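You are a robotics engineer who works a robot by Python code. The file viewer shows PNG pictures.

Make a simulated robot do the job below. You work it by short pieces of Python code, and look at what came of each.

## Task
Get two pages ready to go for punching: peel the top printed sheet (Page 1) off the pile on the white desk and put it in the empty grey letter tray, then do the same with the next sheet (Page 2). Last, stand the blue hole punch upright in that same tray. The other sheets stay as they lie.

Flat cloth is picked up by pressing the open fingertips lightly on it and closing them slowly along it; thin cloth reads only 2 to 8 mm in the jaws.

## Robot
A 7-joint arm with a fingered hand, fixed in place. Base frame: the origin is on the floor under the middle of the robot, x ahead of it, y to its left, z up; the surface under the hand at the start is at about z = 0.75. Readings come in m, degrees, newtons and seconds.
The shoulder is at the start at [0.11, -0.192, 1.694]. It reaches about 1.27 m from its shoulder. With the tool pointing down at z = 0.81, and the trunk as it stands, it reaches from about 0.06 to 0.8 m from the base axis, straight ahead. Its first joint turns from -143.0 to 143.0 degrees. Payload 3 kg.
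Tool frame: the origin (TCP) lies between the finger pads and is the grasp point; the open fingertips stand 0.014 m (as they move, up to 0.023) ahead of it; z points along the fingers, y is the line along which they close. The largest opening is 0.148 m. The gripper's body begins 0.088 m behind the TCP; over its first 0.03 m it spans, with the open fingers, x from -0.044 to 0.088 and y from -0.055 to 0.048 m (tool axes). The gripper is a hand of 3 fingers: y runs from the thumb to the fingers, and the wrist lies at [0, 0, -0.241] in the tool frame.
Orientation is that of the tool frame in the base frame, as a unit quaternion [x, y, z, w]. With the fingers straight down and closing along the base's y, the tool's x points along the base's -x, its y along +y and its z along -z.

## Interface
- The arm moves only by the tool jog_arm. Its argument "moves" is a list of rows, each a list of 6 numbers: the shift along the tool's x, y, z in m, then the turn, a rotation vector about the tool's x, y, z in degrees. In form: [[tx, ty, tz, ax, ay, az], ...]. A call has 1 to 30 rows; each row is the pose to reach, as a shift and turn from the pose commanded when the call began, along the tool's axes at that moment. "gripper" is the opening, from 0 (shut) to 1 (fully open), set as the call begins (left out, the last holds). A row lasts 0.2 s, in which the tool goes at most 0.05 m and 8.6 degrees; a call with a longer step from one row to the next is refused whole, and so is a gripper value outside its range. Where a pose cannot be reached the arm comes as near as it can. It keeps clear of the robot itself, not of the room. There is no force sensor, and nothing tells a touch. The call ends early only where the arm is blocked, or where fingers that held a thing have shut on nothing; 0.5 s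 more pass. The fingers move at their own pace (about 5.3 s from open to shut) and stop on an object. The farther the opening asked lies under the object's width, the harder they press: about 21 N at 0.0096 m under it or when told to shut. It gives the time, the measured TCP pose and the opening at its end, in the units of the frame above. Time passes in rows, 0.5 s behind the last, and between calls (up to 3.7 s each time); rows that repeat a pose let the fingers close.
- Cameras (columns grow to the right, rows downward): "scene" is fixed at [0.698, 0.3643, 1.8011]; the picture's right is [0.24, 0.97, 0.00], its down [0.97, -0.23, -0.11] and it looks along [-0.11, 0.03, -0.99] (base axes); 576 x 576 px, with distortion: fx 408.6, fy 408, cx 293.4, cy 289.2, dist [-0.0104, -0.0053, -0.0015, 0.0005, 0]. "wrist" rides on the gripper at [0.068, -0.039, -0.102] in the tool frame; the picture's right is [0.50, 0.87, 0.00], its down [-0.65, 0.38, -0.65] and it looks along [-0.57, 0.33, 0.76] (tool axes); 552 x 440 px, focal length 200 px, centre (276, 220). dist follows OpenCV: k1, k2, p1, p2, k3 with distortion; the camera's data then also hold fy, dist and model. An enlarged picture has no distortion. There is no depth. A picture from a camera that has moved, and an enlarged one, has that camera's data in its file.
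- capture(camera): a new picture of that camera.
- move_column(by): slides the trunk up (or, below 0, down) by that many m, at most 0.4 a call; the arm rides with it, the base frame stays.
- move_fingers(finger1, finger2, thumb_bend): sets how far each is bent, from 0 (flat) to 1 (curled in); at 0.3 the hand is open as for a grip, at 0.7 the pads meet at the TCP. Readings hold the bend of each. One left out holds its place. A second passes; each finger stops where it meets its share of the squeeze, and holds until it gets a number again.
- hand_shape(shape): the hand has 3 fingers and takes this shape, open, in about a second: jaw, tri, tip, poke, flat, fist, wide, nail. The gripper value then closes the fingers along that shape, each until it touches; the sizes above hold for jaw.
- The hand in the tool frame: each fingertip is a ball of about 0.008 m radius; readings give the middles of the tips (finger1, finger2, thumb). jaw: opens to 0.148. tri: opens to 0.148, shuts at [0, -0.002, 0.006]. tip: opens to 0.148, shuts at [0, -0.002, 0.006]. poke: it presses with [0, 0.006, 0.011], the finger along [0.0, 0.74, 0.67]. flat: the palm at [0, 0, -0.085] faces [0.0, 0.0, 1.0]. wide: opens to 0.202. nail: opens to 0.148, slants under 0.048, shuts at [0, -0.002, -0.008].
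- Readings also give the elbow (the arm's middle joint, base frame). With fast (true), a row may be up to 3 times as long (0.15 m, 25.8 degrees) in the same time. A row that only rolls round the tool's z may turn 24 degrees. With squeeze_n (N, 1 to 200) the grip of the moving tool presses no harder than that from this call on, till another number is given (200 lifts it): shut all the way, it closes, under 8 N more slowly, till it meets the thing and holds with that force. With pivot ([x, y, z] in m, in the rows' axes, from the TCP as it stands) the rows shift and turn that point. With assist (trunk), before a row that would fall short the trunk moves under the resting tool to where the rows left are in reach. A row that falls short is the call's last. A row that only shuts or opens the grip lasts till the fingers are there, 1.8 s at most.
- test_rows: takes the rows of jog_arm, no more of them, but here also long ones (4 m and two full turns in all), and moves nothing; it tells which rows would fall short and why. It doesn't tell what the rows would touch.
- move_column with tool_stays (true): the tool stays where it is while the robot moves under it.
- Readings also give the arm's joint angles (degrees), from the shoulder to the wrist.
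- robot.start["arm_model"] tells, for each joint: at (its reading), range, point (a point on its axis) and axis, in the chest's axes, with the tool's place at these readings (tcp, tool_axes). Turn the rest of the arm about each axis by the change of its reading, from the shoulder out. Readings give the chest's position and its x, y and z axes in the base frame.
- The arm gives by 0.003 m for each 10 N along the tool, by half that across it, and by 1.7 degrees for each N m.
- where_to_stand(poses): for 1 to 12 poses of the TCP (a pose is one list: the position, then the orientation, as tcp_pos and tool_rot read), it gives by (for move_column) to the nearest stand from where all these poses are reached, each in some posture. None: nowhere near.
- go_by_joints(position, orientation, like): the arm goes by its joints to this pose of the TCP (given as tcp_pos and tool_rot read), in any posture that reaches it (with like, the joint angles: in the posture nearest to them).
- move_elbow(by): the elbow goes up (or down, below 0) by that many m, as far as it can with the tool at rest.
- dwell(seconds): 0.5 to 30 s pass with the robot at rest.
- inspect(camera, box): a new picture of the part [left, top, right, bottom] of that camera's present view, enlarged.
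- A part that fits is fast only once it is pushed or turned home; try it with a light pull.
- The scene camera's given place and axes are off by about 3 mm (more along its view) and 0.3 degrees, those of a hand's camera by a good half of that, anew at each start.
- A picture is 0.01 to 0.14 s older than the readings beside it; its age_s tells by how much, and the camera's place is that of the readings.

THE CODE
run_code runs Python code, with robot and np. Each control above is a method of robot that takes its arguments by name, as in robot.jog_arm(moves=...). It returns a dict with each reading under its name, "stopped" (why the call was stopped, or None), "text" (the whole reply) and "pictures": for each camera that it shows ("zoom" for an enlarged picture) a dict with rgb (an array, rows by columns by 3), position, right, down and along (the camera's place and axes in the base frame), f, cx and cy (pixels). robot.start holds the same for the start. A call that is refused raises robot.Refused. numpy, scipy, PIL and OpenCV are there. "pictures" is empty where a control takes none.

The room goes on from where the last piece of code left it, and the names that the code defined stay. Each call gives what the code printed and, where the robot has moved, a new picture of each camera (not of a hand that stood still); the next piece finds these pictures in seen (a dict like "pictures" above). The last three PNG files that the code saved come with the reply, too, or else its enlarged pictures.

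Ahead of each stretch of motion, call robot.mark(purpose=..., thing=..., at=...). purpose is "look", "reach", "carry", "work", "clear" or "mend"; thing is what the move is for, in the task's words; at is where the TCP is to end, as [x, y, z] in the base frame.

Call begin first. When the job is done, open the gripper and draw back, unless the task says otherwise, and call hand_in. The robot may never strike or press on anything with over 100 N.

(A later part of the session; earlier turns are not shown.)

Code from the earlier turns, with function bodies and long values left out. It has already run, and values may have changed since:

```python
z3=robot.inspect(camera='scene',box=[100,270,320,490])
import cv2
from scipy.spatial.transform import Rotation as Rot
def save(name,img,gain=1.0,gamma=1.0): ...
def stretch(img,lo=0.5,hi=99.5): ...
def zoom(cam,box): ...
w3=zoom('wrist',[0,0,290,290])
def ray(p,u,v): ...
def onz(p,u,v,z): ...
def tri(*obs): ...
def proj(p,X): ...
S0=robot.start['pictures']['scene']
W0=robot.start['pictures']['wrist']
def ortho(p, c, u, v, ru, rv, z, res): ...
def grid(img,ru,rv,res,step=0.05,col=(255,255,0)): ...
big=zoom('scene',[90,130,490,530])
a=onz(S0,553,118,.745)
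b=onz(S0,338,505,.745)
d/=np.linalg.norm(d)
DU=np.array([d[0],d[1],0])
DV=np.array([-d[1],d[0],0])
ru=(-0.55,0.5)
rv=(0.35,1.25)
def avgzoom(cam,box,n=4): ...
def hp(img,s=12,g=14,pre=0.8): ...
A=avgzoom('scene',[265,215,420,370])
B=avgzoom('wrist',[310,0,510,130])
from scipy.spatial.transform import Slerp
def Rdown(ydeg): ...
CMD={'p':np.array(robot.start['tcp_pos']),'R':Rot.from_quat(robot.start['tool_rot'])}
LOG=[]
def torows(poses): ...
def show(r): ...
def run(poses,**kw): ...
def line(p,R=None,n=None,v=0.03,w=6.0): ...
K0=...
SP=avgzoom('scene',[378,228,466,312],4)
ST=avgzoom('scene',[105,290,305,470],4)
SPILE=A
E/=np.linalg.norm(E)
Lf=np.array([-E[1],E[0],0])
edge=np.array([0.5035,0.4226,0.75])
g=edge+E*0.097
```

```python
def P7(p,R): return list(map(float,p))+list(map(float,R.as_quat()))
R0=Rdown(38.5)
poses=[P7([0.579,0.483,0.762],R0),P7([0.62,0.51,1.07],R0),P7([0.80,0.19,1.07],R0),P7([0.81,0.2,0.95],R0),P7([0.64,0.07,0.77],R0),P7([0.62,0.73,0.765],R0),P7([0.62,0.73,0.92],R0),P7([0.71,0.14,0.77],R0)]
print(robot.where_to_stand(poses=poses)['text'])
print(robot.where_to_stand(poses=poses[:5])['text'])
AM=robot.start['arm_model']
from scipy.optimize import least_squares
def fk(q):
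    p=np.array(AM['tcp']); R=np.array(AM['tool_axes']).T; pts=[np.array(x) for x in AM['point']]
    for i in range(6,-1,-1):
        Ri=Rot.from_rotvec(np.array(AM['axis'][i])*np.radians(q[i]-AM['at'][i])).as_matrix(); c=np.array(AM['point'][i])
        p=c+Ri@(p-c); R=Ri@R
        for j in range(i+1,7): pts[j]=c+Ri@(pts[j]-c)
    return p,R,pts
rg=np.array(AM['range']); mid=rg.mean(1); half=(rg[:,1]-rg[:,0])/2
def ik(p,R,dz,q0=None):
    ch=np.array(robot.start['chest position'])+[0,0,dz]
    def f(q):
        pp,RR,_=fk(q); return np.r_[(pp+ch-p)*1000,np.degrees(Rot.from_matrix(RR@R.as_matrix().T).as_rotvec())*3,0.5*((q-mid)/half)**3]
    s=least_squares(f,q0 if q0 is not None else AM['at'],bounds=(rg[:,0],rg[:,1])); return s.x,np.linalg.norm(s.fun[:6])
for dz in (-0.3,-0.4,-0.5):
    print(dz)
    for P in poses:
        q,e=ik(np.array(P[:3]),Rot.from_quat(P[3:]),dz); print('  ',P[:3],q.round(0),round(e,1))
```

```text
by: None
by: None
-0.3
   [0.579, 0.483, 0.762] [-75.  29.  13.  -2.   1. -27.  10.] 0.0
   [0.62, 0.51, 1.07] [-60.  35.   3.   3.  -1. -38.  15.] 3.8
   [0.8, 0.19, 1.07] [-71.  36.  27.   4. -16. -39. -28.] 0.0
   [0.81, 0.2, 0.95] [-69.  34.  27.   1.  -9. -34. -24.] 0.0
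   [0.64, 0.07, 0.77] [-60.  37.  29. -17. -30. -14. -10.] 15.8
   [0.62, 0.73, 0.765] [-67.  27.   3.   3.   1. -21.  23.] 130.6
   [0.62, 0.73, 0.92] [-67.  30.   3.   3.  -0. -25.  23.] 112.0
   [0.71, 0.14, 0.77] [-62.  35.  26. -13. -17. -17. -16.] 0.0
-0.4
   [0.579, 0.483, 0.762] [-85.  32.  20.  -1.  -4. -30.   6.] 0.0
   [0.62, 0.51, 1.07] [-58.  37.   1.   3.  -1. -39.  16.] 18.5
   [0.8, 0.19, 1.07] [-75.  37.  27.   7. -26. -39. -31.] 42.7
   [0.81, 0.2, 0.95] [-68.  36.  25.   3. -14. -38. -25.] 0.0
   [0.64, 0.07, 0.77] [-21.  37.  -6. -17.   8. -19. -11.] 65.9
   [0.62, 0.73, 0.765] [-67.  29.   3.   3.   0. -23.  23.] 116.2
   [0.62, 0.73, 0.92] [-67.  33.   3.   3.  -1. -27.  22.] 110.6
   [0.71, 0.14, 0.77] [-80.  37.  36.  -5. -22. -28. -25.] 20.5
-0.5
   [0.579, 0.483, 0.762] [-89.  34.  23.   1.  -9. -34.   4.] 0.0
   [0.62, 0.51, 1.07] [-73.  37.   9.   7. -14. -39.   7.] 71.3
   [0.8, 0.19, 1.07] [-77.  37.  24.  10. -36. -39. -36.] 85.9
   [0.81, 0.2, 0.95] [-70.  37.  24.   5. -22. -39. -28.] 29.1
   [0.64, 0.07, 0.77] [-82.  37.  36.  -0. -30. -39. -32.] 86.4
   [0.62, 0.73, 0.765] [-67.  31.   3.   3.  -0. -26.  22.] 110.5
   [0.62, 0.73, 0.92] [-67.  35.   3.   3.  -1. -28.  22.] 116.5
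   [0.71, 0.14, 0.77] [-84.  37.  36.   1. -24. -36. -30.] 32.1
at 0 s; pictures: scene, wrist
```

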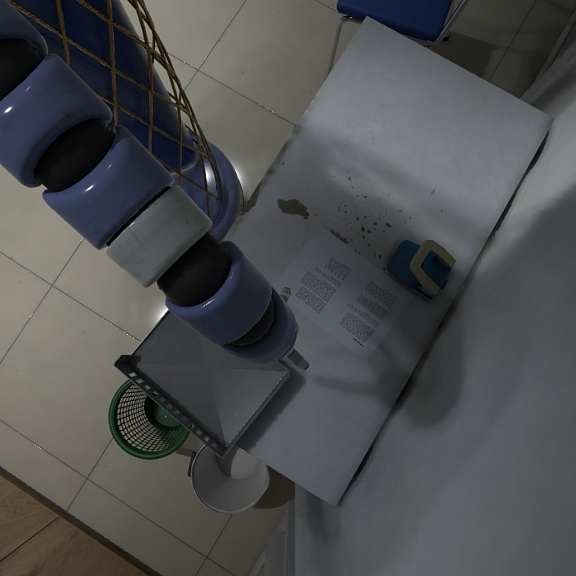

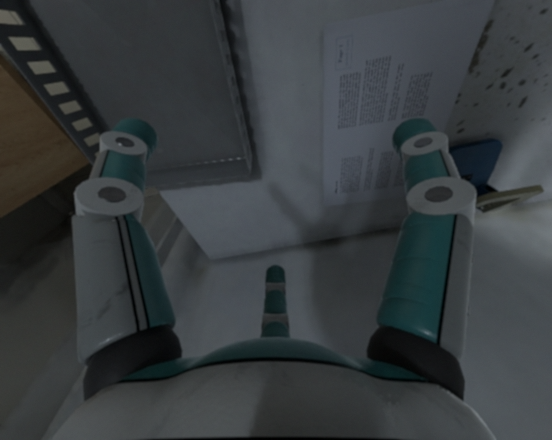

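```python
poses=[P7([0.579,0.483,0.762],R0),P7([0.61,0.51,1.06],R0),P7([0.80,0.19,1.06],R0),P7([0.81,0.2,0.95],R0),P7([0.72,0.14,0.89],R0),P7([0.66,0.09,0.82],R0),P7([0.63,0.065,0.77],R0)]
print(robot.where_to_stand(poses=poses)['text'])
for dz in (-0.15,-0.18,-0.2,-0.22,-0.25):
    print(dz)
    for P in poses:
        q,e=ik(np.array(P[:3]),Rot.from_quat(P[3:]),dz); print('  ',P[:3],q.round(0),round(e,1))
```

```text
by: None
-0.15
   [0.579, 0.483, 0.762] [-61.  23.   3.   3.   2. -25.  17.] 20.7
   [0.61, 0.51, 1.06] [-56.  32.  -0.  -0.   0. -32.  18.] 0.0
   [0.8, 0.19, 1.06] [-72.  33.  29.   0.  -8. -32. -25.] 0.0
   [0.81, 0.2, 0.95] [-61.  30.  22.  -2.  -1. -27. -21.] 0.0
   [0.72, 0.14, 0.89] [-63.  33.  26. -11. -10. -17. -21.] 0.0
   [0.66, 0.09, 0.82] [-62.  32.  27. -14.  -7. -12. -26.] 0.0
   [0.63, 0.065, 0.77] [-62.  29.  28. -15.   3. -10. -35.] 0.0
-0.18
   [0.579, 0.483, 0.762] [-61.  24.   3.   3.   2. -27.  17.] 12.4
   [0.61, 0.51, 1.06] [-54.  33.  -2.  -0.   1. -33.  19.] 0.0
   [0.8, 0.19, 1.06] [-73.  33.  29.   1.  -9. -34. -26.] 0.0
   [0.81, 0.2, 0.95] [-63.  31.  23.  -2.  -3. -28. -22.] 0.0
   [0.72, 0.14, 0.89] [-62.  35.  26. -12. -15. -17. -18.] 0.0
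   [0.66, 0.09, 0.82] [-61.  33.  28. -15. -14. -12. -20.] 0.0
   [0.63, 0.065, 0.77] [-61.  31.  28. -16.  -6. -10. -29.] 0.0
-0.2
   [0.579, 0.483, 0.762] [-61.  24.   3.   3.   2. -28.  17.] 7.5
   [0.61, 0.51, 1.06] [-54.  34.  -2.  -0.   1. -33.  19.] 0.0
   [0.8, 0.19, 1.06] [-73.  34.  30.   2. -10. -35. -26.] 0.0
   [0.81, 0.2, 0.95] [-64.  32.  24.  -2.  -4. -29. -22.] 0.0
   [0.72, 0.14, 0.89] [-61.  36.  25. -13. -18. -17. -16.] 0.0
   [0.66, 0.09, 0.82] [-61.  35.  28. -16. -19. -12. -17.] 0.0
   [0.63, 0.065, 0.77] [-61.  32.  29. -16. -12. -10. -24.] 0.0
-0.22
   [0.579, 0.483, 0.762] [-61.  25.   3.   3.   2. -28.  17.] 2.8
   [0.61, 0.51, 1.06] [-54.  34.  -2.  -0.   1. -34.  19.] 0.0
   [0.8, 0.19, 1.06] [-73.  34.  29.   3. -11. -36. -27.] 0.0
   [0.81, 0.2, 0.95] [-66.  32.  25.  -1.  -5. -30. -23.] 0.0
   [0.72, 0.14, 0.89] [-57.  37.  23. -14. -19. -17. -12.] 0.0
   [0.66, 0.09, 0.82] [-60.  36.  27. -17. -24. -12. -13.] 0.0
   [0.63, 0.065, 0.77] [-61.  33.  29. -17. -18. -10. -19.] 0.0
-0.25
   [0.579, 0.483, 0.762] [-58.  27.   1.  -0.   0. -27.  18.] 0.0
   [0.61, 0.51, 1.06] [-55.  35.  -1.  -0.   0. -35.  18.] 0.0
   [0.8, 0.19, 1.06] [-73.  35.  29.   3. -13. -37. -27.] 0.0
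   [0.81, 0.2, 0.95] [-68.  33.  26.  -0.  -7. -31. -23.] 0.0
   [0.72, 0.14, 0.89] [-23.  37.  -7. -16.   7. -17.  -7.] 7.8
   [0.66, 0.09, 0.82] [-59.  37.  27. -17. -28. -13.  -9.] 3.9
   [0.63, 0.065, 0.77] [-64.  36.  32. -17. -29. -11. -13.] 0.0
at 0 s; pictures: scene, wrist
```

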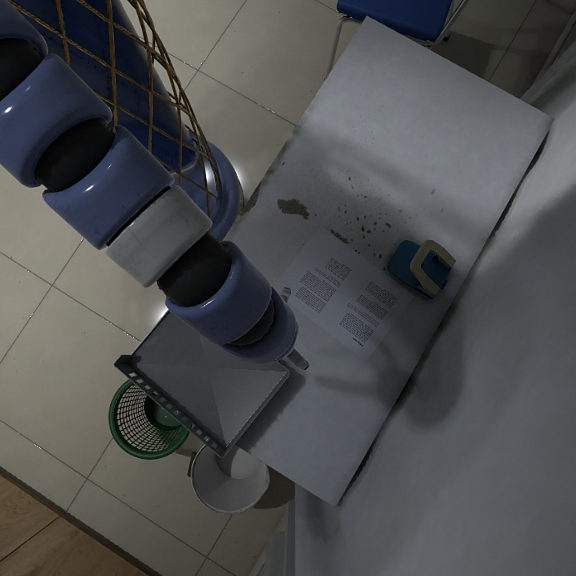

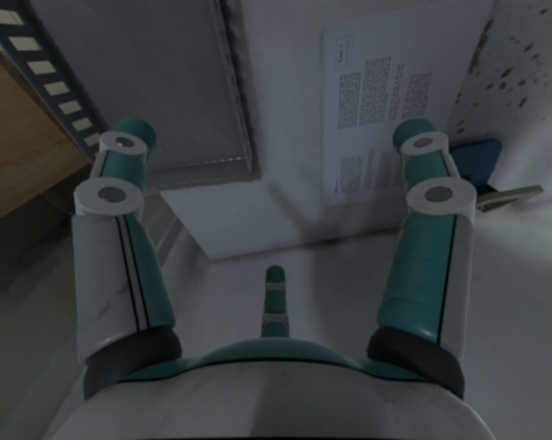

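```python
robot.mark(purpose='reach',thing='top printed sheet (Page 1)',at=[0.578,0.482,0.768])
r=run(line([0.578,0.482,1.065],R0,v=0.04,w=7.5),gripper=0.92)
print(r['text'])
K1={'full':robot.capture(camera='wrist')['pictures']['wrist']}
```

```text
t 3.9 stopped None tcp [0.5775 0.4806 1.0657] err mm [-0.5 -1.4  0.7] rot err [-0.26 -0.    0.06]
  grip 0.1351 bend [0.33, 0.33, 0.34] tips [[0.065, 0.038, 0.0065], [-0.065, 0.0383, 0.0057], [-0.0012, -0.0765, 0.0059]] joints [-69.8, 27.4, 9.7, 0.6, 2.4, -28.4, 11.9]
  tips world [[0.5667, 0.5551, 1.0589], [0.648, 0.4536, 1.0601], [0.5184, 0.4319, 1.06]]
time_s: 3.9
tcp_pos: [0.5775, 0.4806, 1.0657]
tool_rot: [0.434, 0.901, -0.002, 0.001]
grip_width: 0.1351
shape: jaw
bend: [0.33, 0.33, 0.34]
fingertips: [[0.065, 0.038, 0.0065], [-0.065, 0.0383, 0.0057], [-0.0012, -0.0765, 0.0059]]
joint angles: [-69.8, 27.4, 9.7, 0.6, 2.4, -28.4, 11.9]
elbow: [0.4147, 0.2864, 1.4366]
joints allow a turn about the tool's z of: [160.0, -190.0]
trunk travel left (down, up): [-0.812, 0.078]
chest position: [0.0017, 0.0012, 1.6091]
chest axes: [[1.0, -0.0001, -0.0013], [0.0001, 1.0, -0.0008], [0.0013, 0.0007, 1.0]]
at 4 s; pictures: scene, wrist
```

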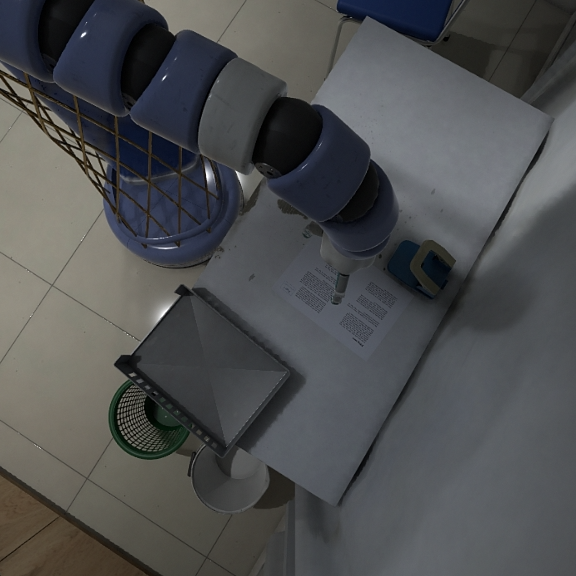

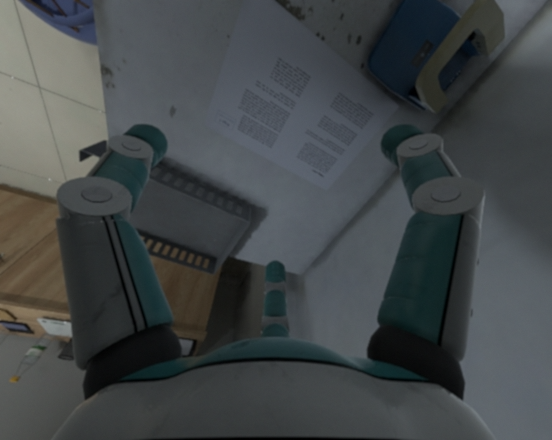

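```python
K1['sheet']=avgzoom('wrist',[200,0,410,195],3)
K1['text']=avgzoom('wrist',[205,50,320,155],3)
K1['text2']=avgzoom('wrist',[285,85,400,192],3)
K1['punch']=avgzoom('wrist',[360,0,515,124],3)
K1['tray']=avgzoom('wrist',[70,130,280,290],3)
ST1=avgzoom('scene',[108,275,298,465],3)
SS1=avgzoom('scene',[265,215,420,370],3)
def up(name,p,k=2,gamma=0.8): save(name,cv2.resize(stretch(p.get('rgbf',p['rgb']),0.2,99.8),None,fx=k,fy=k,interpolation=cv2.INTER_CUBIC),gamma=gamma)
up('a.png',K1['sheet']); up('b.png',K1['punch'],gamma=0.6); up('c.png',ST1,gamma=0.7)
```

```text
diff 2.154014328063241
diff 2.1320899209486166
diff 6.050489953886693
diff 7.029612703118138
diff 4.981702898550725
diff 0.8002357011959876
diff 0.8051486545138888
at 4 s; pictures: a.png, b.png, c.png
```

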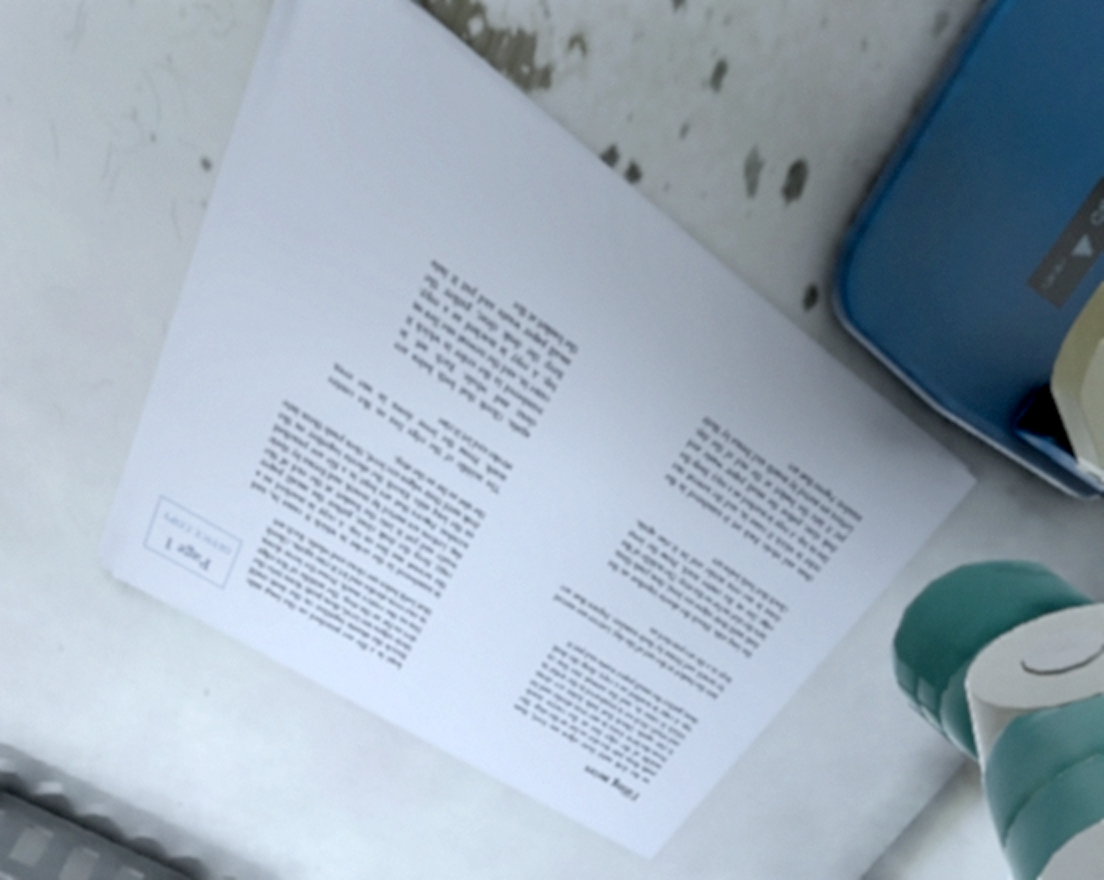

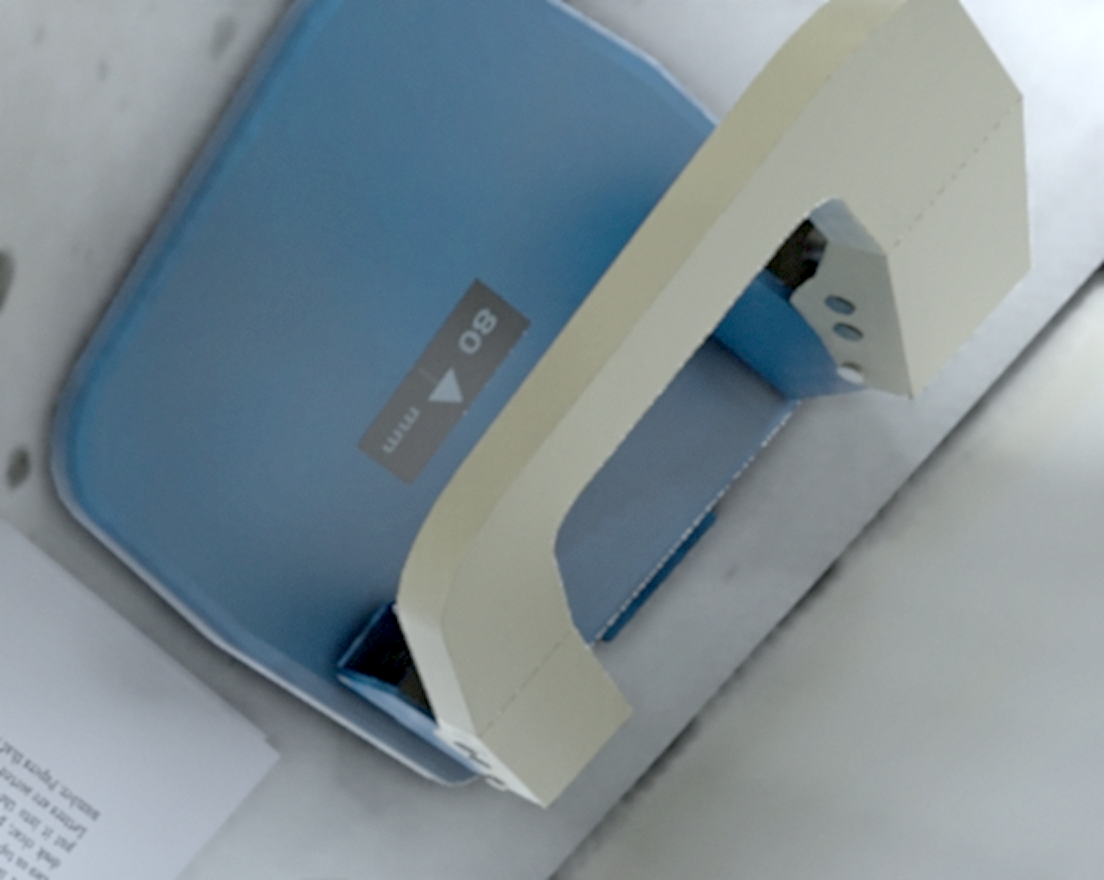

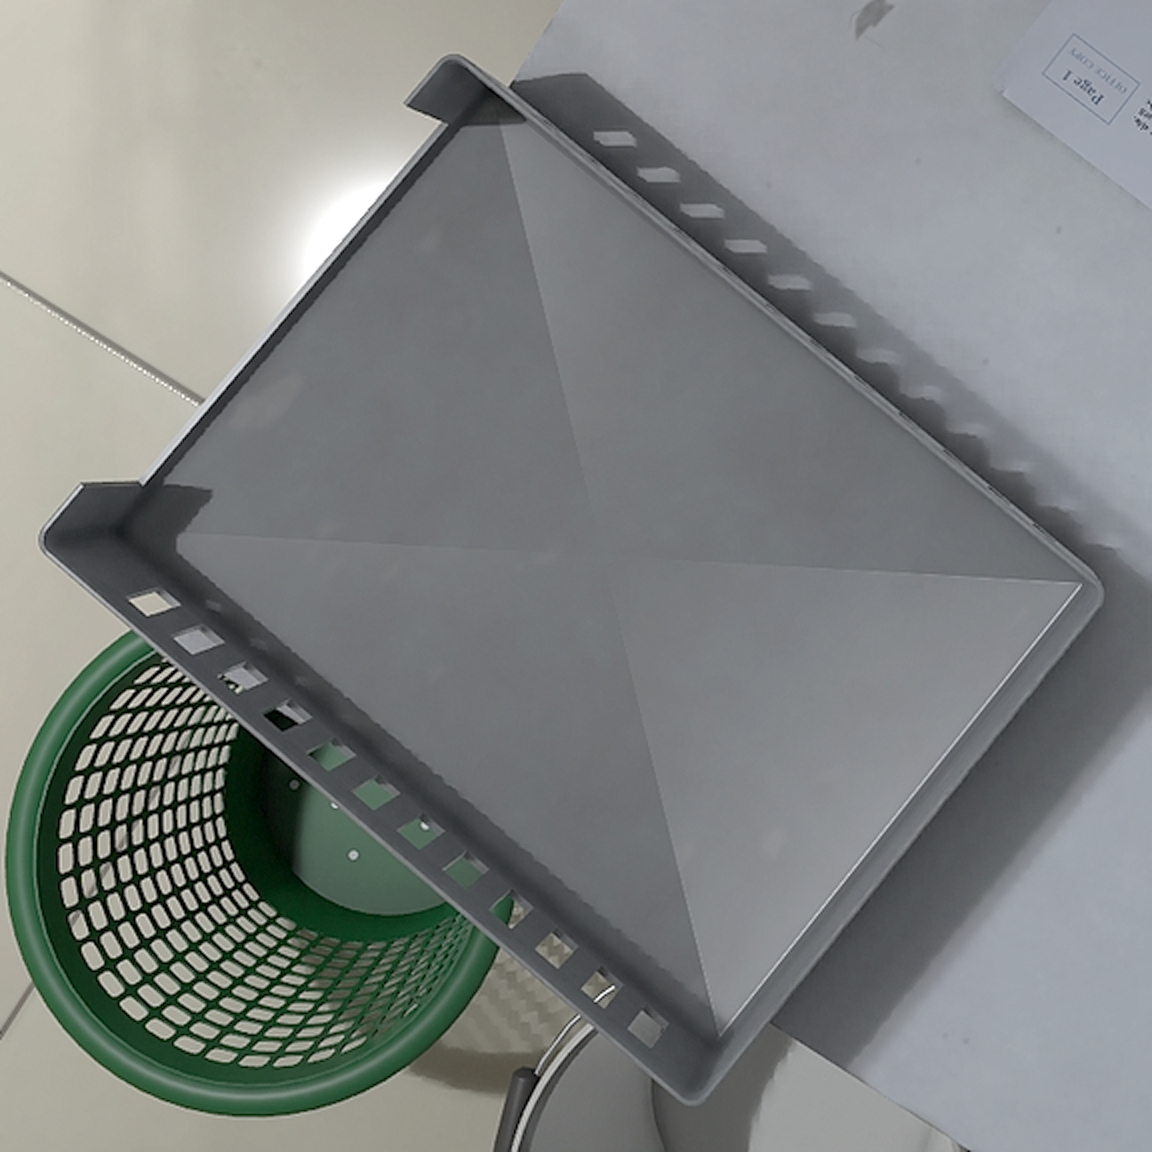

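```python
Rt=-Lf
C0=np.array([0.5035,0.4226,0])   # sheet frame: u to the right, v along the sheet from its front edge
def W(u,v,z): return C0+Rt*u+E*v+np.array([0,0,z])
def UV(p): p=np.array(p); return np.stack([(p-C0)@Rt,(p-C0)@E,p[...,2]],-1)
def gray(p,ru,rv,z,res):
    q=dict(p); q['rgb']=p.get('rgbf',p['rgb']).astype(np.float32).mean(2)
    return ortho(q,C0,Rt,E,ru,rv,z,res)
def match(p1,p2,ru,rv,z=0.75,res=0.0004,hw=25,sr=30,step=30,thr=0.75,blur=1.0,minstd=2.0):
    a=gray(p1,ru,rv,z,res); b=gray(p2,ru,rv,z,res); ma=a>0.5; mb=b>0.5
    f=lambda x: cv2.GaussianBlur(x,(0,0),blur)-cv2.GaussianBlur(x,(0,0),8)
    a=f(a); b=f(b); out=[]
    for y in range(hw+sr,a.shape[0]-hw-sr,step):
        for x in range(hw+sr,a.shape[1]-hw-sr,step):
            t=a[y-hw:y+hw+1,x-hw:x+hw+1]
            if not ma[y-hw-5:y+hw+6,x-hw-5:x+hw+6].all() or not mb[y-hw-5:y+hw+6,x-hw-5:x+hw+6].all() or t.std()<minstd: continue
            m=cv2.matchTemplate(b[y-hw-sr:y+hw+sr+1,x-hw-sr:x+hw+sr+1],t,cv2.TM_CCOEFF_NORMED)
            _,mx,_,(i,j)=cv2.minMaxLoc(m)
            if mx<thr or i in(0,2*sr) or j in(0,2*sr): continue
            dx=i-sr+0.5*(m[j,i-1]-m[j,i+1])/(m[j,i-1]-2*mx+m[j,i+1]); dy=j-sr+0.5*(m[j-1,i]-m[j+1,i])/(m[j-1,i]-2*mx+m[j+1,i])
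            P1=W(ru[0]+x*res,rv[1]-y*res,z); P2=W(ru[0]+(x+dx)*res,rv[1]-(y+dy)*res,z)
            out.append((proj(p1,P1)[0],proj(p2,P2)[0],mx,P1,P2))
    return out
def trimatch(p1,p2,*a,**k):
    M=match(p1,p2,*a,**k); T=[tri((p1,*m[0]),(p2,*m[1])) for m in M]
    X=np.array([t[0] for t in T]); e=np.array([t[1][0] for t in T])
    if len(X): print(len(X),'z med',np.median(X[:,2]).round(4),'sd',X[:,2].std().round(4),'res',np.median(e).round(4),'at',UV(X).mean(0))
    return M,X
M01,X=trimatch(K0['text'],K1['text'],(-0.12,0.13),(-0.02,0.18))
M01b,X=trimatch(K0['text2'],K1['text2'],(-0.12,0.13),(0.15,0.31),thr=0.6,blur=1.5)
for q in [(45,540),(452,55),(1105,595),(695,1106)]: P=onz(ST1,q[0]/2,q[1]/2,.812); print('rim',P,UV(P))
for q in [(135,533),(495,105),(1080,584),(720,1036)]: P=onz(ST1,q[0]/2,q[1]/2,.752); print('floor',P,UV(P))
for q in [(113,577),(651,858),(977,480)]: P=onz(K1['sheet'],q[0]/2,q[1]/2,.75); print('sheet',P,UV(P))
ru=(-0.16,0.16); rv=(-0.04,0.34)
save('a.png',np.hstack([grid(stretch(ortho(p,C0,Rt,E,ru,rv,.75,0.0005),20,99.9),ru,rv,0.0005) for p in (K1['sheet'],SPILE)]))
```

```text
100 z med 0.7512 sd 0.0005 res 0.001 at [0.0246 0.0786 0.7513]
88 z med 0.7512 sd 0.0008 res 0.0008 at [0.0246 0.2241 0.7512]
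rim [ 0.6659 -0.0685  0.812 ] [ 0.4853 -0.1787  0.812 ]
rim [0.5138 0.1286 0.812 ] [ 0.2365 -0.175   0.812 ]
rim [0.7857 0.3358 0.812 ] [0.2437 0.1668 0.812 ]
rim [0.9376 0.1358 0.812 ] [0.4948 0.1611 0.812 ]
floor [ 0.67   -0.0573  0.752 ] [ 0.4792 -0.1686  0.752 ]
floor [0.5281 0.1278 0.752 ] [ 0.246  -0.1643  0.752 ]
floor [0.7842 0.3249 0.752 ] [0.2512 0.1588 0.752 ]
floor [0.9275 0.1379 0.752 ] [0.4868 0.1545 0.752 ]
sheet [0.5671 0.3365 0.75  ] [ 0.107  -0.0038  0.75  ]
sheet [0.7969 0.525  0.75  ] [0.1026 0.2934 0.75  ]
sheet [0.6657 0.6882 0.75  ] [-0.1068  0.2923  0.75  ]
at 4 s; pictures: a.png
```

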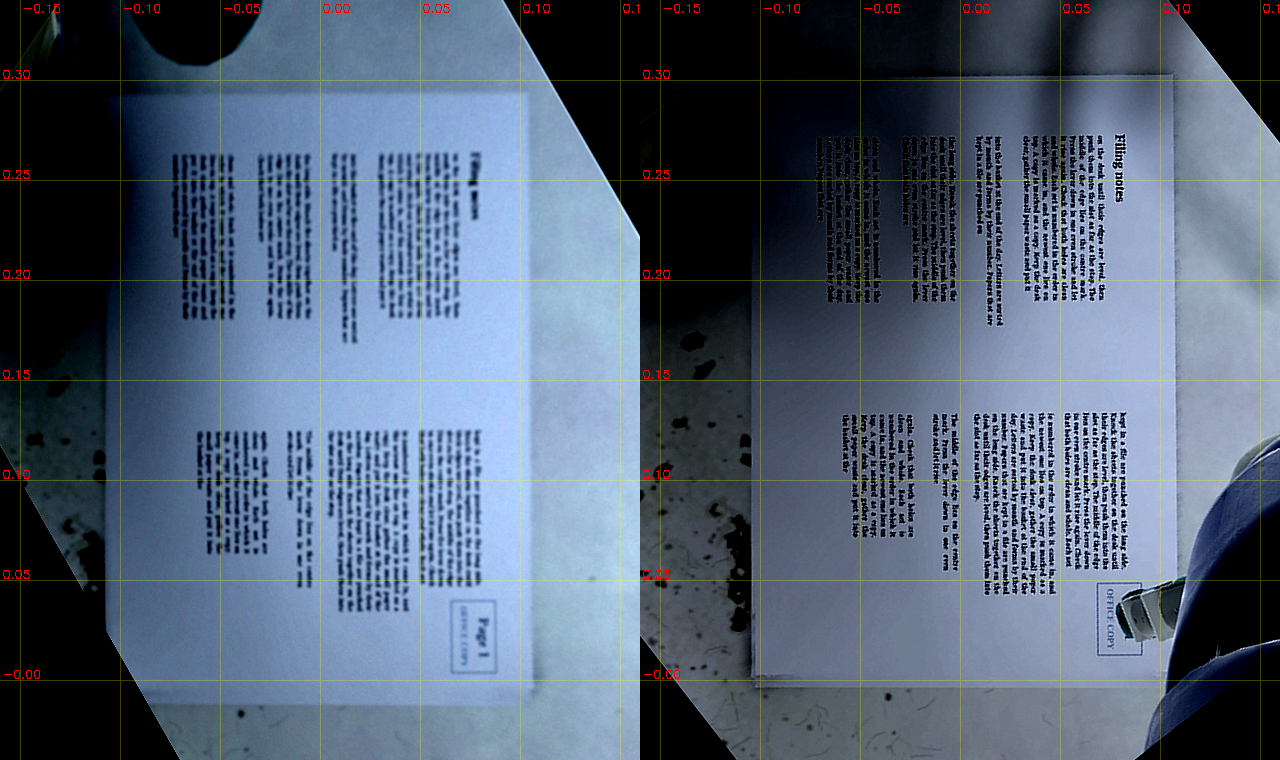

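```python
def column(by,**kw):
    r=robot.move_column(by=by,**kw)
    if not kw.get('tool_stays'): CMD['p']=CMD['p']+[0,0,by]
    LOG.append((CMD['p'].copy(),CMD['R'],{'column':by},r)); show(r); return r
r=column(-0.272); print(r['text'])
K2={'full':avgzoom('wrist',[0,0,552,440],3),'mid':avgzoom('wrist',[140,90,420,313],3)}
up('a.png',K2['mid'])
```

```text
t 7.9 stopped None tcp [0.5765 0.4802 0.7945] err mm [-1.5 -1.8  1.5] rot err [-0.26 -0.    0.06]
  grip 0.1351 bend [0.33, 0.33, 0.34] tips [[0.065, 0.038, 0.0065], [-0.065, 0.0383, 0.0057], [-0.0012, -0.0765, 0.0059]] joints [-70.1, 27.5, 9.9, 0.5, 2.3, -28.3, 11.8]
  tips world [[0.5657, 0.5547, 0.7877], [0.647, 0.4532, 0.7889], [0.5174, 0.4315, 0.7888]]
time_s: 7.9
tcp_pos: [0.5765, 0.4802, 0.7945]
tool_rot: [0.434, 0.901, -0.002, 0.001]
grip_width: 0.1351
shape: jaw
bend: [0.33, 0.33, 0.34]
fingertips: [[0.065, 0.038, 0.0065], [-0.065, 0.0383, 0.0057], [-0.0012, -0.0765, 0.0059]]
joint angles: [-70.1, 27.5, 9.9, 0.5, 2.3, -28.3, 11.8]
elbow: [0.4119, 0.2887, 1.1638]
trunk travel left (down, up): [-0.54, 0.35]
chest position: [0.0029, 0.0016, 1.3355]
chest axes: [[1.0, -0.0001, -0.0013], [0.0001, 1.0, -0.0008], [0.0013, 0.0008, 1.0]]
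diff 0.8285682916117699
diff 0.991252195871761
at 8 s; pictures: scene, wrist, a.png
```

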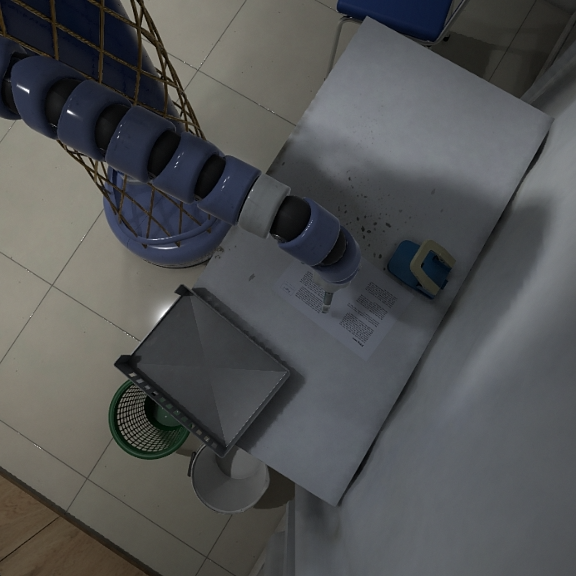

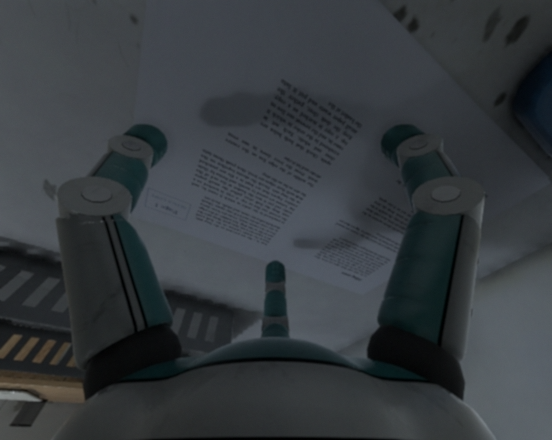

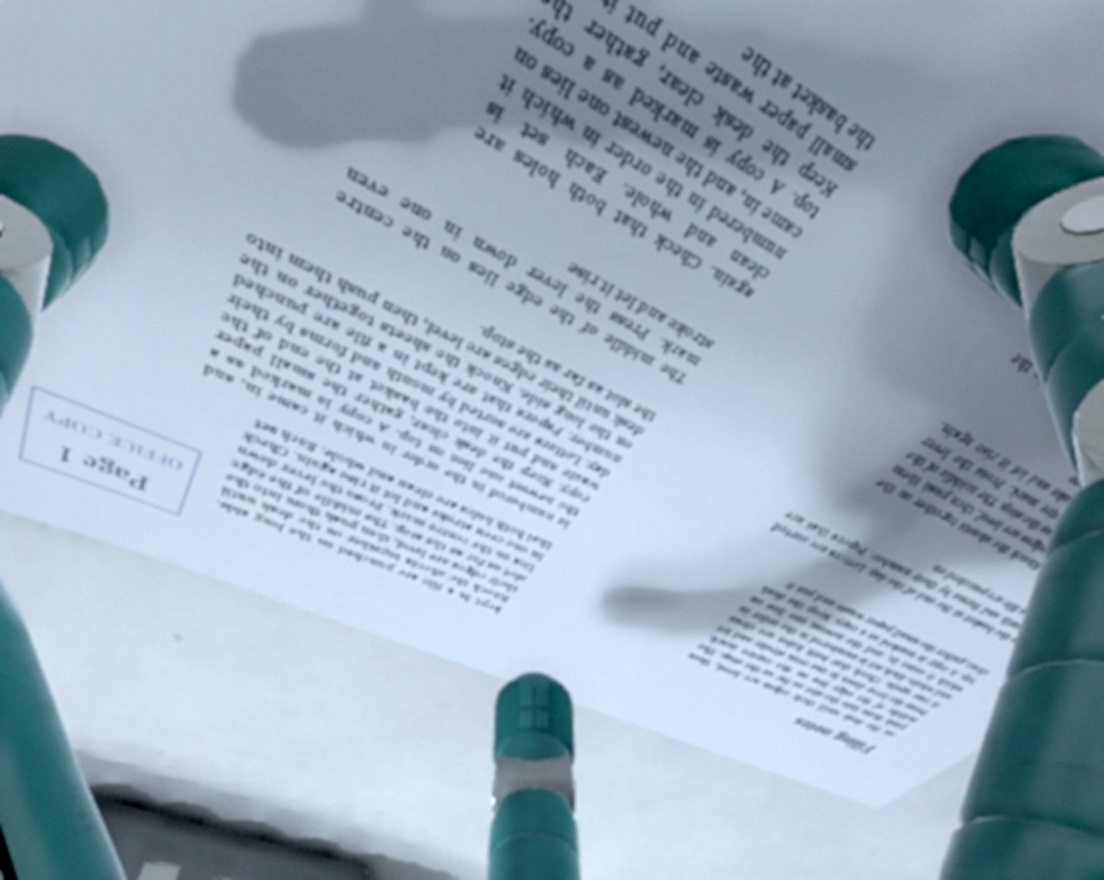

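```python
M12,X12=trimatch(K1['text'],K2['mid'],(-0.12,0.13),(-0.02,0.18),blur=1.3)
M02,X02=trimatch(K0['text'],K2['mid'],(-0.12,0.13),(-0.02,0.18),blur=1.3)
def plane(X):
    U=UV(X); c=np.linalg.lstsq(np.c_[U[:,:2],np.ones(len(U))],U[:,2],rcond=None)[0]; return c
print(plane(X12),plane(X02))
def pnp(ref,p,ru=(-0.12,0.13),rv=(-0.02,0.31),z=0.751,**k):
    M=match(ref,p,ru,rv,z=z,**k)
    obj=np.array([m[3] for m in M]); img=np.array([m[1] for m in M])
    R=np.array([p['right'],p['down'],p['along']]).T
    def f(x):
        q=dict(p); RR=Rot.from_rotvec(x[3:]).as_matrix()@R
        q.update(position=np.array(p['position'])+x[:3],right=RR[:,0],down=RR[:,1],along=RR[:,2]); return (proj(q,obj)-img).ravel()
    s=least_squares(f,np.zeros(6),loss='cauchy',f_scale=0.5,x_scale=0.001)
    print('pnp n',len(M),'dpos mm',(s.x[:3]*1000).round(2),'drot',np.degrees(s.x[3:]).round(2),'res',np.median(abs(s.fun)).round(2),'cam height',round(p['position'][2]+s.x[2]-z,5))
    return s.x
pnp(SPILE,K2['mid'],sr=35,minstd=1.0); pnp(K1['sheet'],K2['mid'],blur=1.5); pnp(SPILE,K1['sheet'],sr=35,minstd=1,blur=1.5)
def tipsW(r): return np.array(r['tcp_pos'])+Rot.from_quat(r['tool_rot']).apply(np.array(r['fingertips']))
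def tipviews(r,name,hw=(38,16,38)):
    T=tipsW(r); full=robot.capture(camera='wrist')['pictures']['wrist']; ims=[]; ps=[]
    for t,h in zip(T,hw):
        u,v=proj(full,t)[0]; p=avgzoom('wrist',[int(u-h*1.25),int(v-h),int(u+h*1.25),int(v+h)],2); im=stretch(p['rgbf']).copy()
        d=t-p['position']; d/=np.linalg.norm(d); a=np.cross(d,[0,0,1]); a/=np.linalg.norm(a); b=np.cross(d,a)
        for th in np.linspace(0,6.28,60):
            x,y=proj(p,t+0.008*(a*np.cos(th)+b*np.sin(th)))[0]; cv2.circle(im,(int(x),int(y)),1,(255,0,0),-1)
        ims.append(im); ps.append(p)
    save(name,np.hstack(ims[::-1])); return ps
TV2=tipviews(r,'a.png'); print(UV(tipsW(r)))
ru=(-0.13,0.13); rv=(-0.04,0.18)
save('b.png',grid(stretch(ortho(K2['full'],C0,Rt,E,ru,rv,.751,0.0003),20,99.9),ru,rv,0.0003,0.02))
```

```text
91 z med 0.7509 sd 0.0003 res 0.0002 at [0.0256 0.0812 0.751 ]
91 z med 0.7507 sd 0.0005 res 0.0008 at [0.0284 0.0823 0.7507]
[-0.0041  0.0046  0.7507] [ 0.0062 -0.0069  0.7511]
pnp n 122 dpos mm [8.39 2.36 0.27] drot [0.02 0.   0.18] res 0.04 cam height 0.14627
pnp n 157 dpos mm [-0.24 -0.19 -0.02] drot [-0.02 -0.03 -0.04] res 0.05 cam height 0.14598
pnp n 190 dpos mm [8.5  1.51 0.62] drot [ 0.15 -0.01  0.23] res 0.04 cam height 0.41842
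diff 0.8487538427755819
diff 7.713704984628897
diff 3.0587423144488364
[[-0.0646  0.1309  0.7877]
 [ 0.0654  0.1313  0.7889]
 [ 0.0017  0.0165  0.7888]]
at 8 s; pictures: a.png, b.png
```

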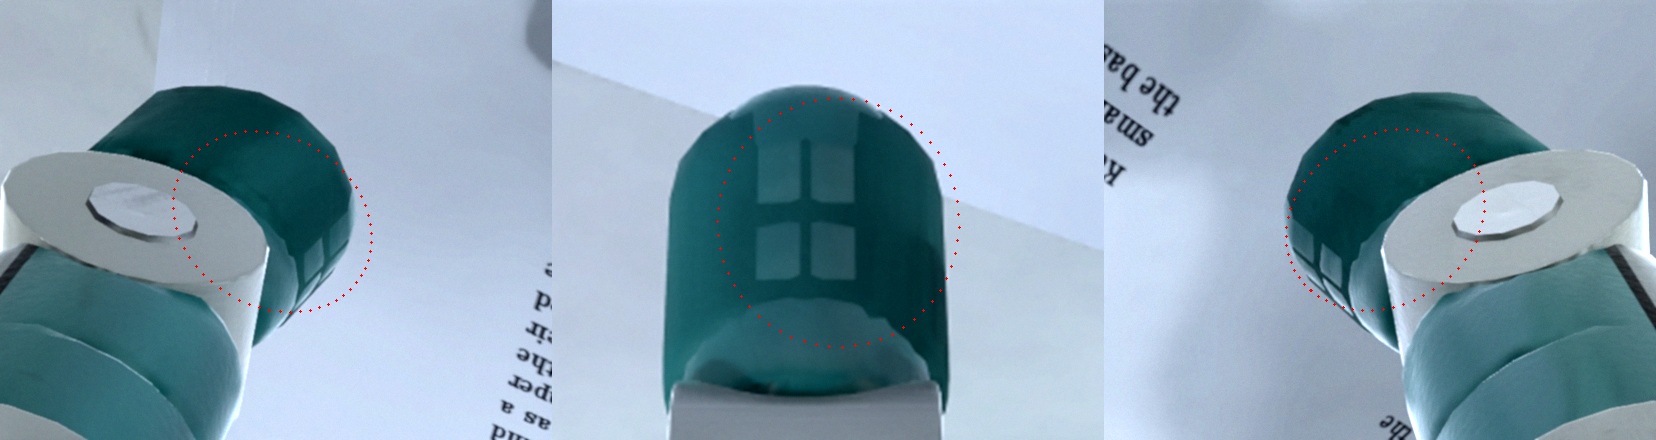

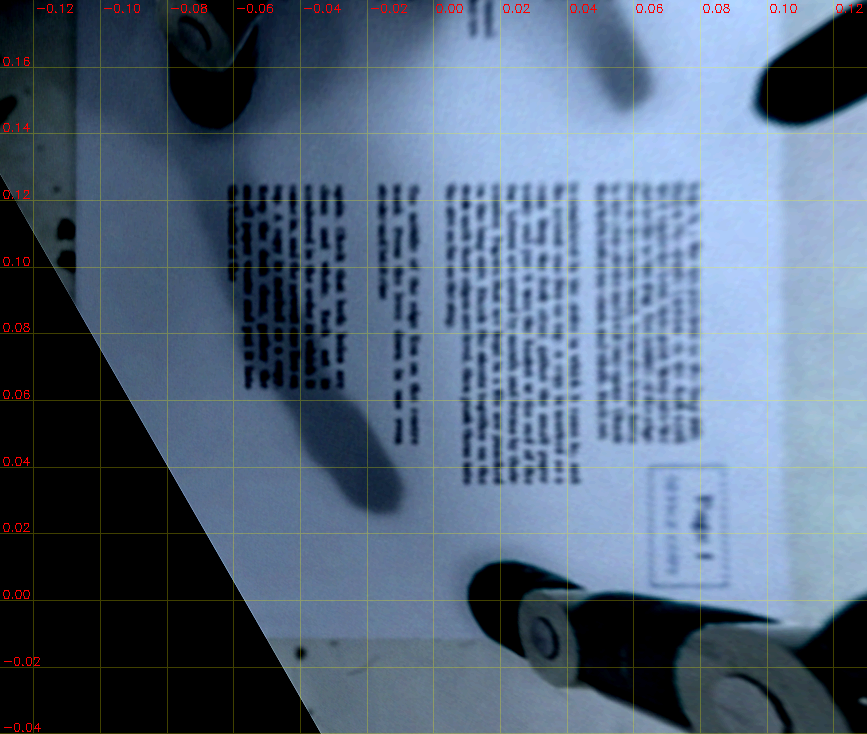

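```python
TB=[[368,112,458,184],[256,252,296,284],[96,112,186,184]]
def tipshots(): return [zoom('wrist',b) for b in TB]
def fmask(p):
    a=cv2.GaussianBlur(p['rgb'].astype(np.float32),(0,0),1.2); g=(a[...,1]-a[...,0])/(a[...,1]+a[...,0]+2)
    return np.clip((g-0.12)/0.12,0,1)
def tipshift(A,B):
    out=[]
    for a,b,dist in zip(A,B,(0.105,0.19,0.105)):
        ma=cv2.GaussianBlur(fmask(a),(0,0),3); mb=cv2.GaussianBlur(fmask(b),(0,0),3)
        w=np.eye(2,3,dtype=np.float32)
        try: _,w=cv2.findTransformECC(ma[:300],mb[:300],w,cv2.MOTION_TRANSLATION,(3,100,1e-6))
        except Exception as e: w[:]=np.nan
        out.append((w[:,2]/a['f']*dist*1000).round(3).tolist())
    return np.array(out)
TS0=tipshots(); print(tipshift(TS0,tipshots()))
Rg=Rot.from_rotvec(np.radians([0.22,0,0.3]))*R0
tgt=W(-0.001,0.093,0.7650)-(np.array(r['tcp_pos'])-CMD['p'])
robot.mark(purpose='reach',thing='top printed sheet (Page 1)',at=[0.576,0.481,0.764])
r=run(line(tgt,Rg,n=7))
TS1=tipshots(); print(tipshift(TS0,TS1))
K3=avgzoom('wrist',[140,90,420,313],2); pnp(K1['sheet'],K3,blur=1.5); print(K3['position'],K3['right'],K3['along'])
save('a.png',np.hstack([stretch(t['rgb']) for t in TS1[::-1]]))
```

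```text
[[-0.001  0.005]
 [ 0.002 -0.012]
 [ 0.008  0.018]]
t 9.6 stopped None tcp [0.5767 0.4803 0.766 ] err mm [-0.4476 -2.7918  2.5   ] rot err [-0.22 -0.26 -0.39]
  grip 0.1351 bend [0.33, 0.33, 0.34] tips [[0.065, 0.038, 0.0065], [-0.065, 0.0383, 0.0057], [-0.0012, -0.0765, 0.0059]] joints [-63.4, 26.6, 5.4, 0.7, 1.7, -27.6, 14.2]
  tips world [[0.5661, 0.5548, 0.7595], [0.6471, 0.4532, 0.7606], [0.5175, 0.4318, 0.7598]]
[[ 0.018 -0.082]
 [ 0.025 -0.105]
 [-0.003 -0.068]]
diff 2.86778244400527
pnp n 135 dpos mm [-0.45 -0.78 -0.06] drot [ 0.07 -0.05 -0.11] res 0.05 cam height 0.11634
[0.5024 0.5094 0.8674] [0.3662 0.9305 0.0007] [ 0.6103 -0.2396 -0.755 ]
at 10 s; pictures: scene, wrist, a.png
```

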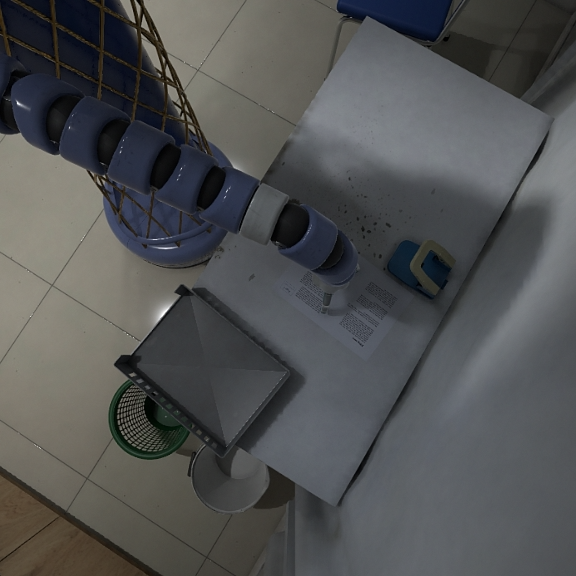

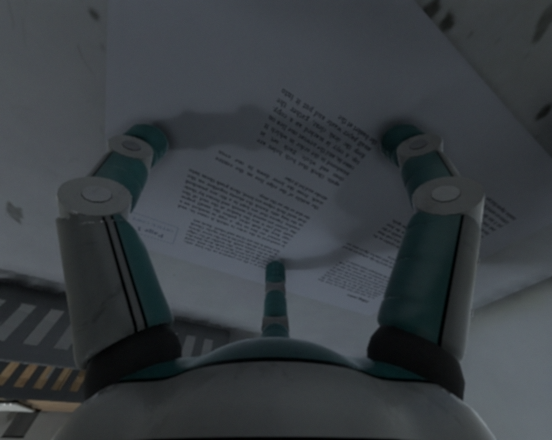

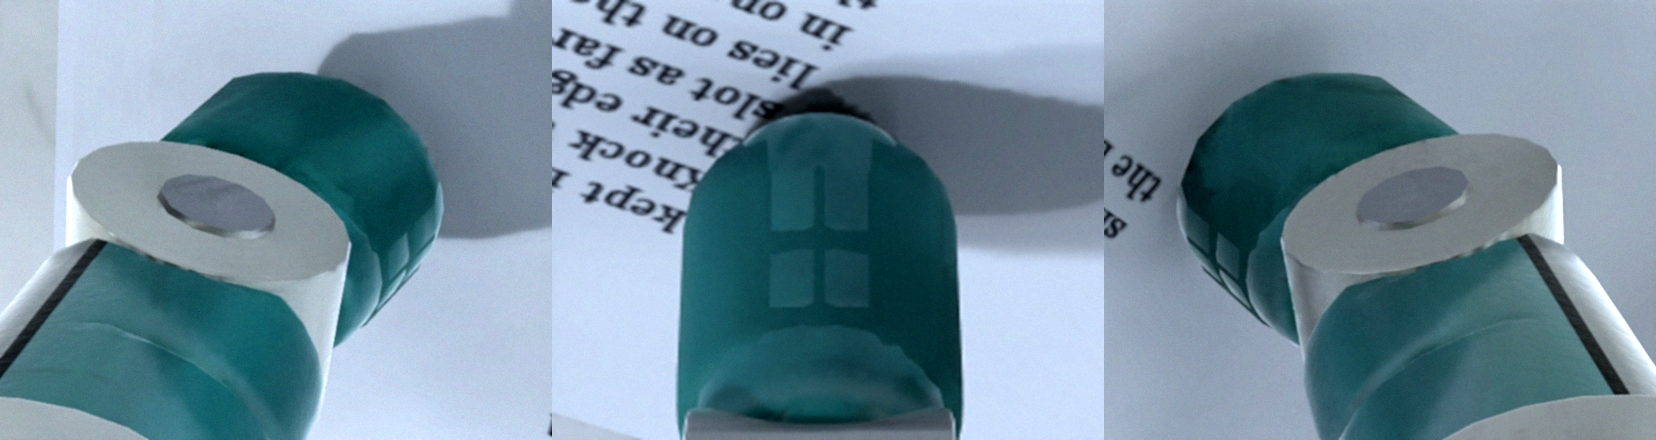

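```python
r=run(line(CMD['p']+[0,0,-0.0015],n=2))
TS2=tipshots(); print(tipshift(TS1,TS2))
K4=avgzoom('wrist',[140,90,420,313],2); pnp(K1['sheet'],K4,blur=1.5); print(K4['position'],K4['right'],K4['along'],r['chest position'])
save('a.png',np.vstack([np.hstack([stretch(t['rgb']) for t in T[::-1]]) for T in (TS1,TS2)]))
```

```text
t 10.5 stopped None tcp [0.5753 0.481  0.7646] err mm [-1.8476 -2.0918  2.6   ] rot err [-0.17 -0.15 -0.39]
  grip 0.1356 bend [0.33, 0.33, 0.34] tips [[0.066, 0.038, 0.0062], [-0.0658, 0.0387, 0.006], [-0.0012, -0.0765, 0.0059]] joints [-60.0, 27.8, 3.1, -1.3, 0.6, -26.0, 15.3]
  tips world [[0.5641, 0.5563, 0.7584], [0.6465, 0.4535, 0.7588], [0.5161, 0.4325, 0.7585]]
[[0.726 0.163]
 [0.714 0.368]
 [0.214 0.167]]
diff 3.464683519982433
pnp n 135 dpos mm [ 0.13 -0.99  1.64] drot [ 0.09 -0.01 -0.04] res 0.06 cam height 0.11544
[0.5014 0.509  0.8648] [0.3686 0.9296 0.0018] [ 0.61   -0.2404 -0.7551] [0.0018, 0.0003, 1.3363]
at 11 s; pictures: scene, wrist, a.png
```

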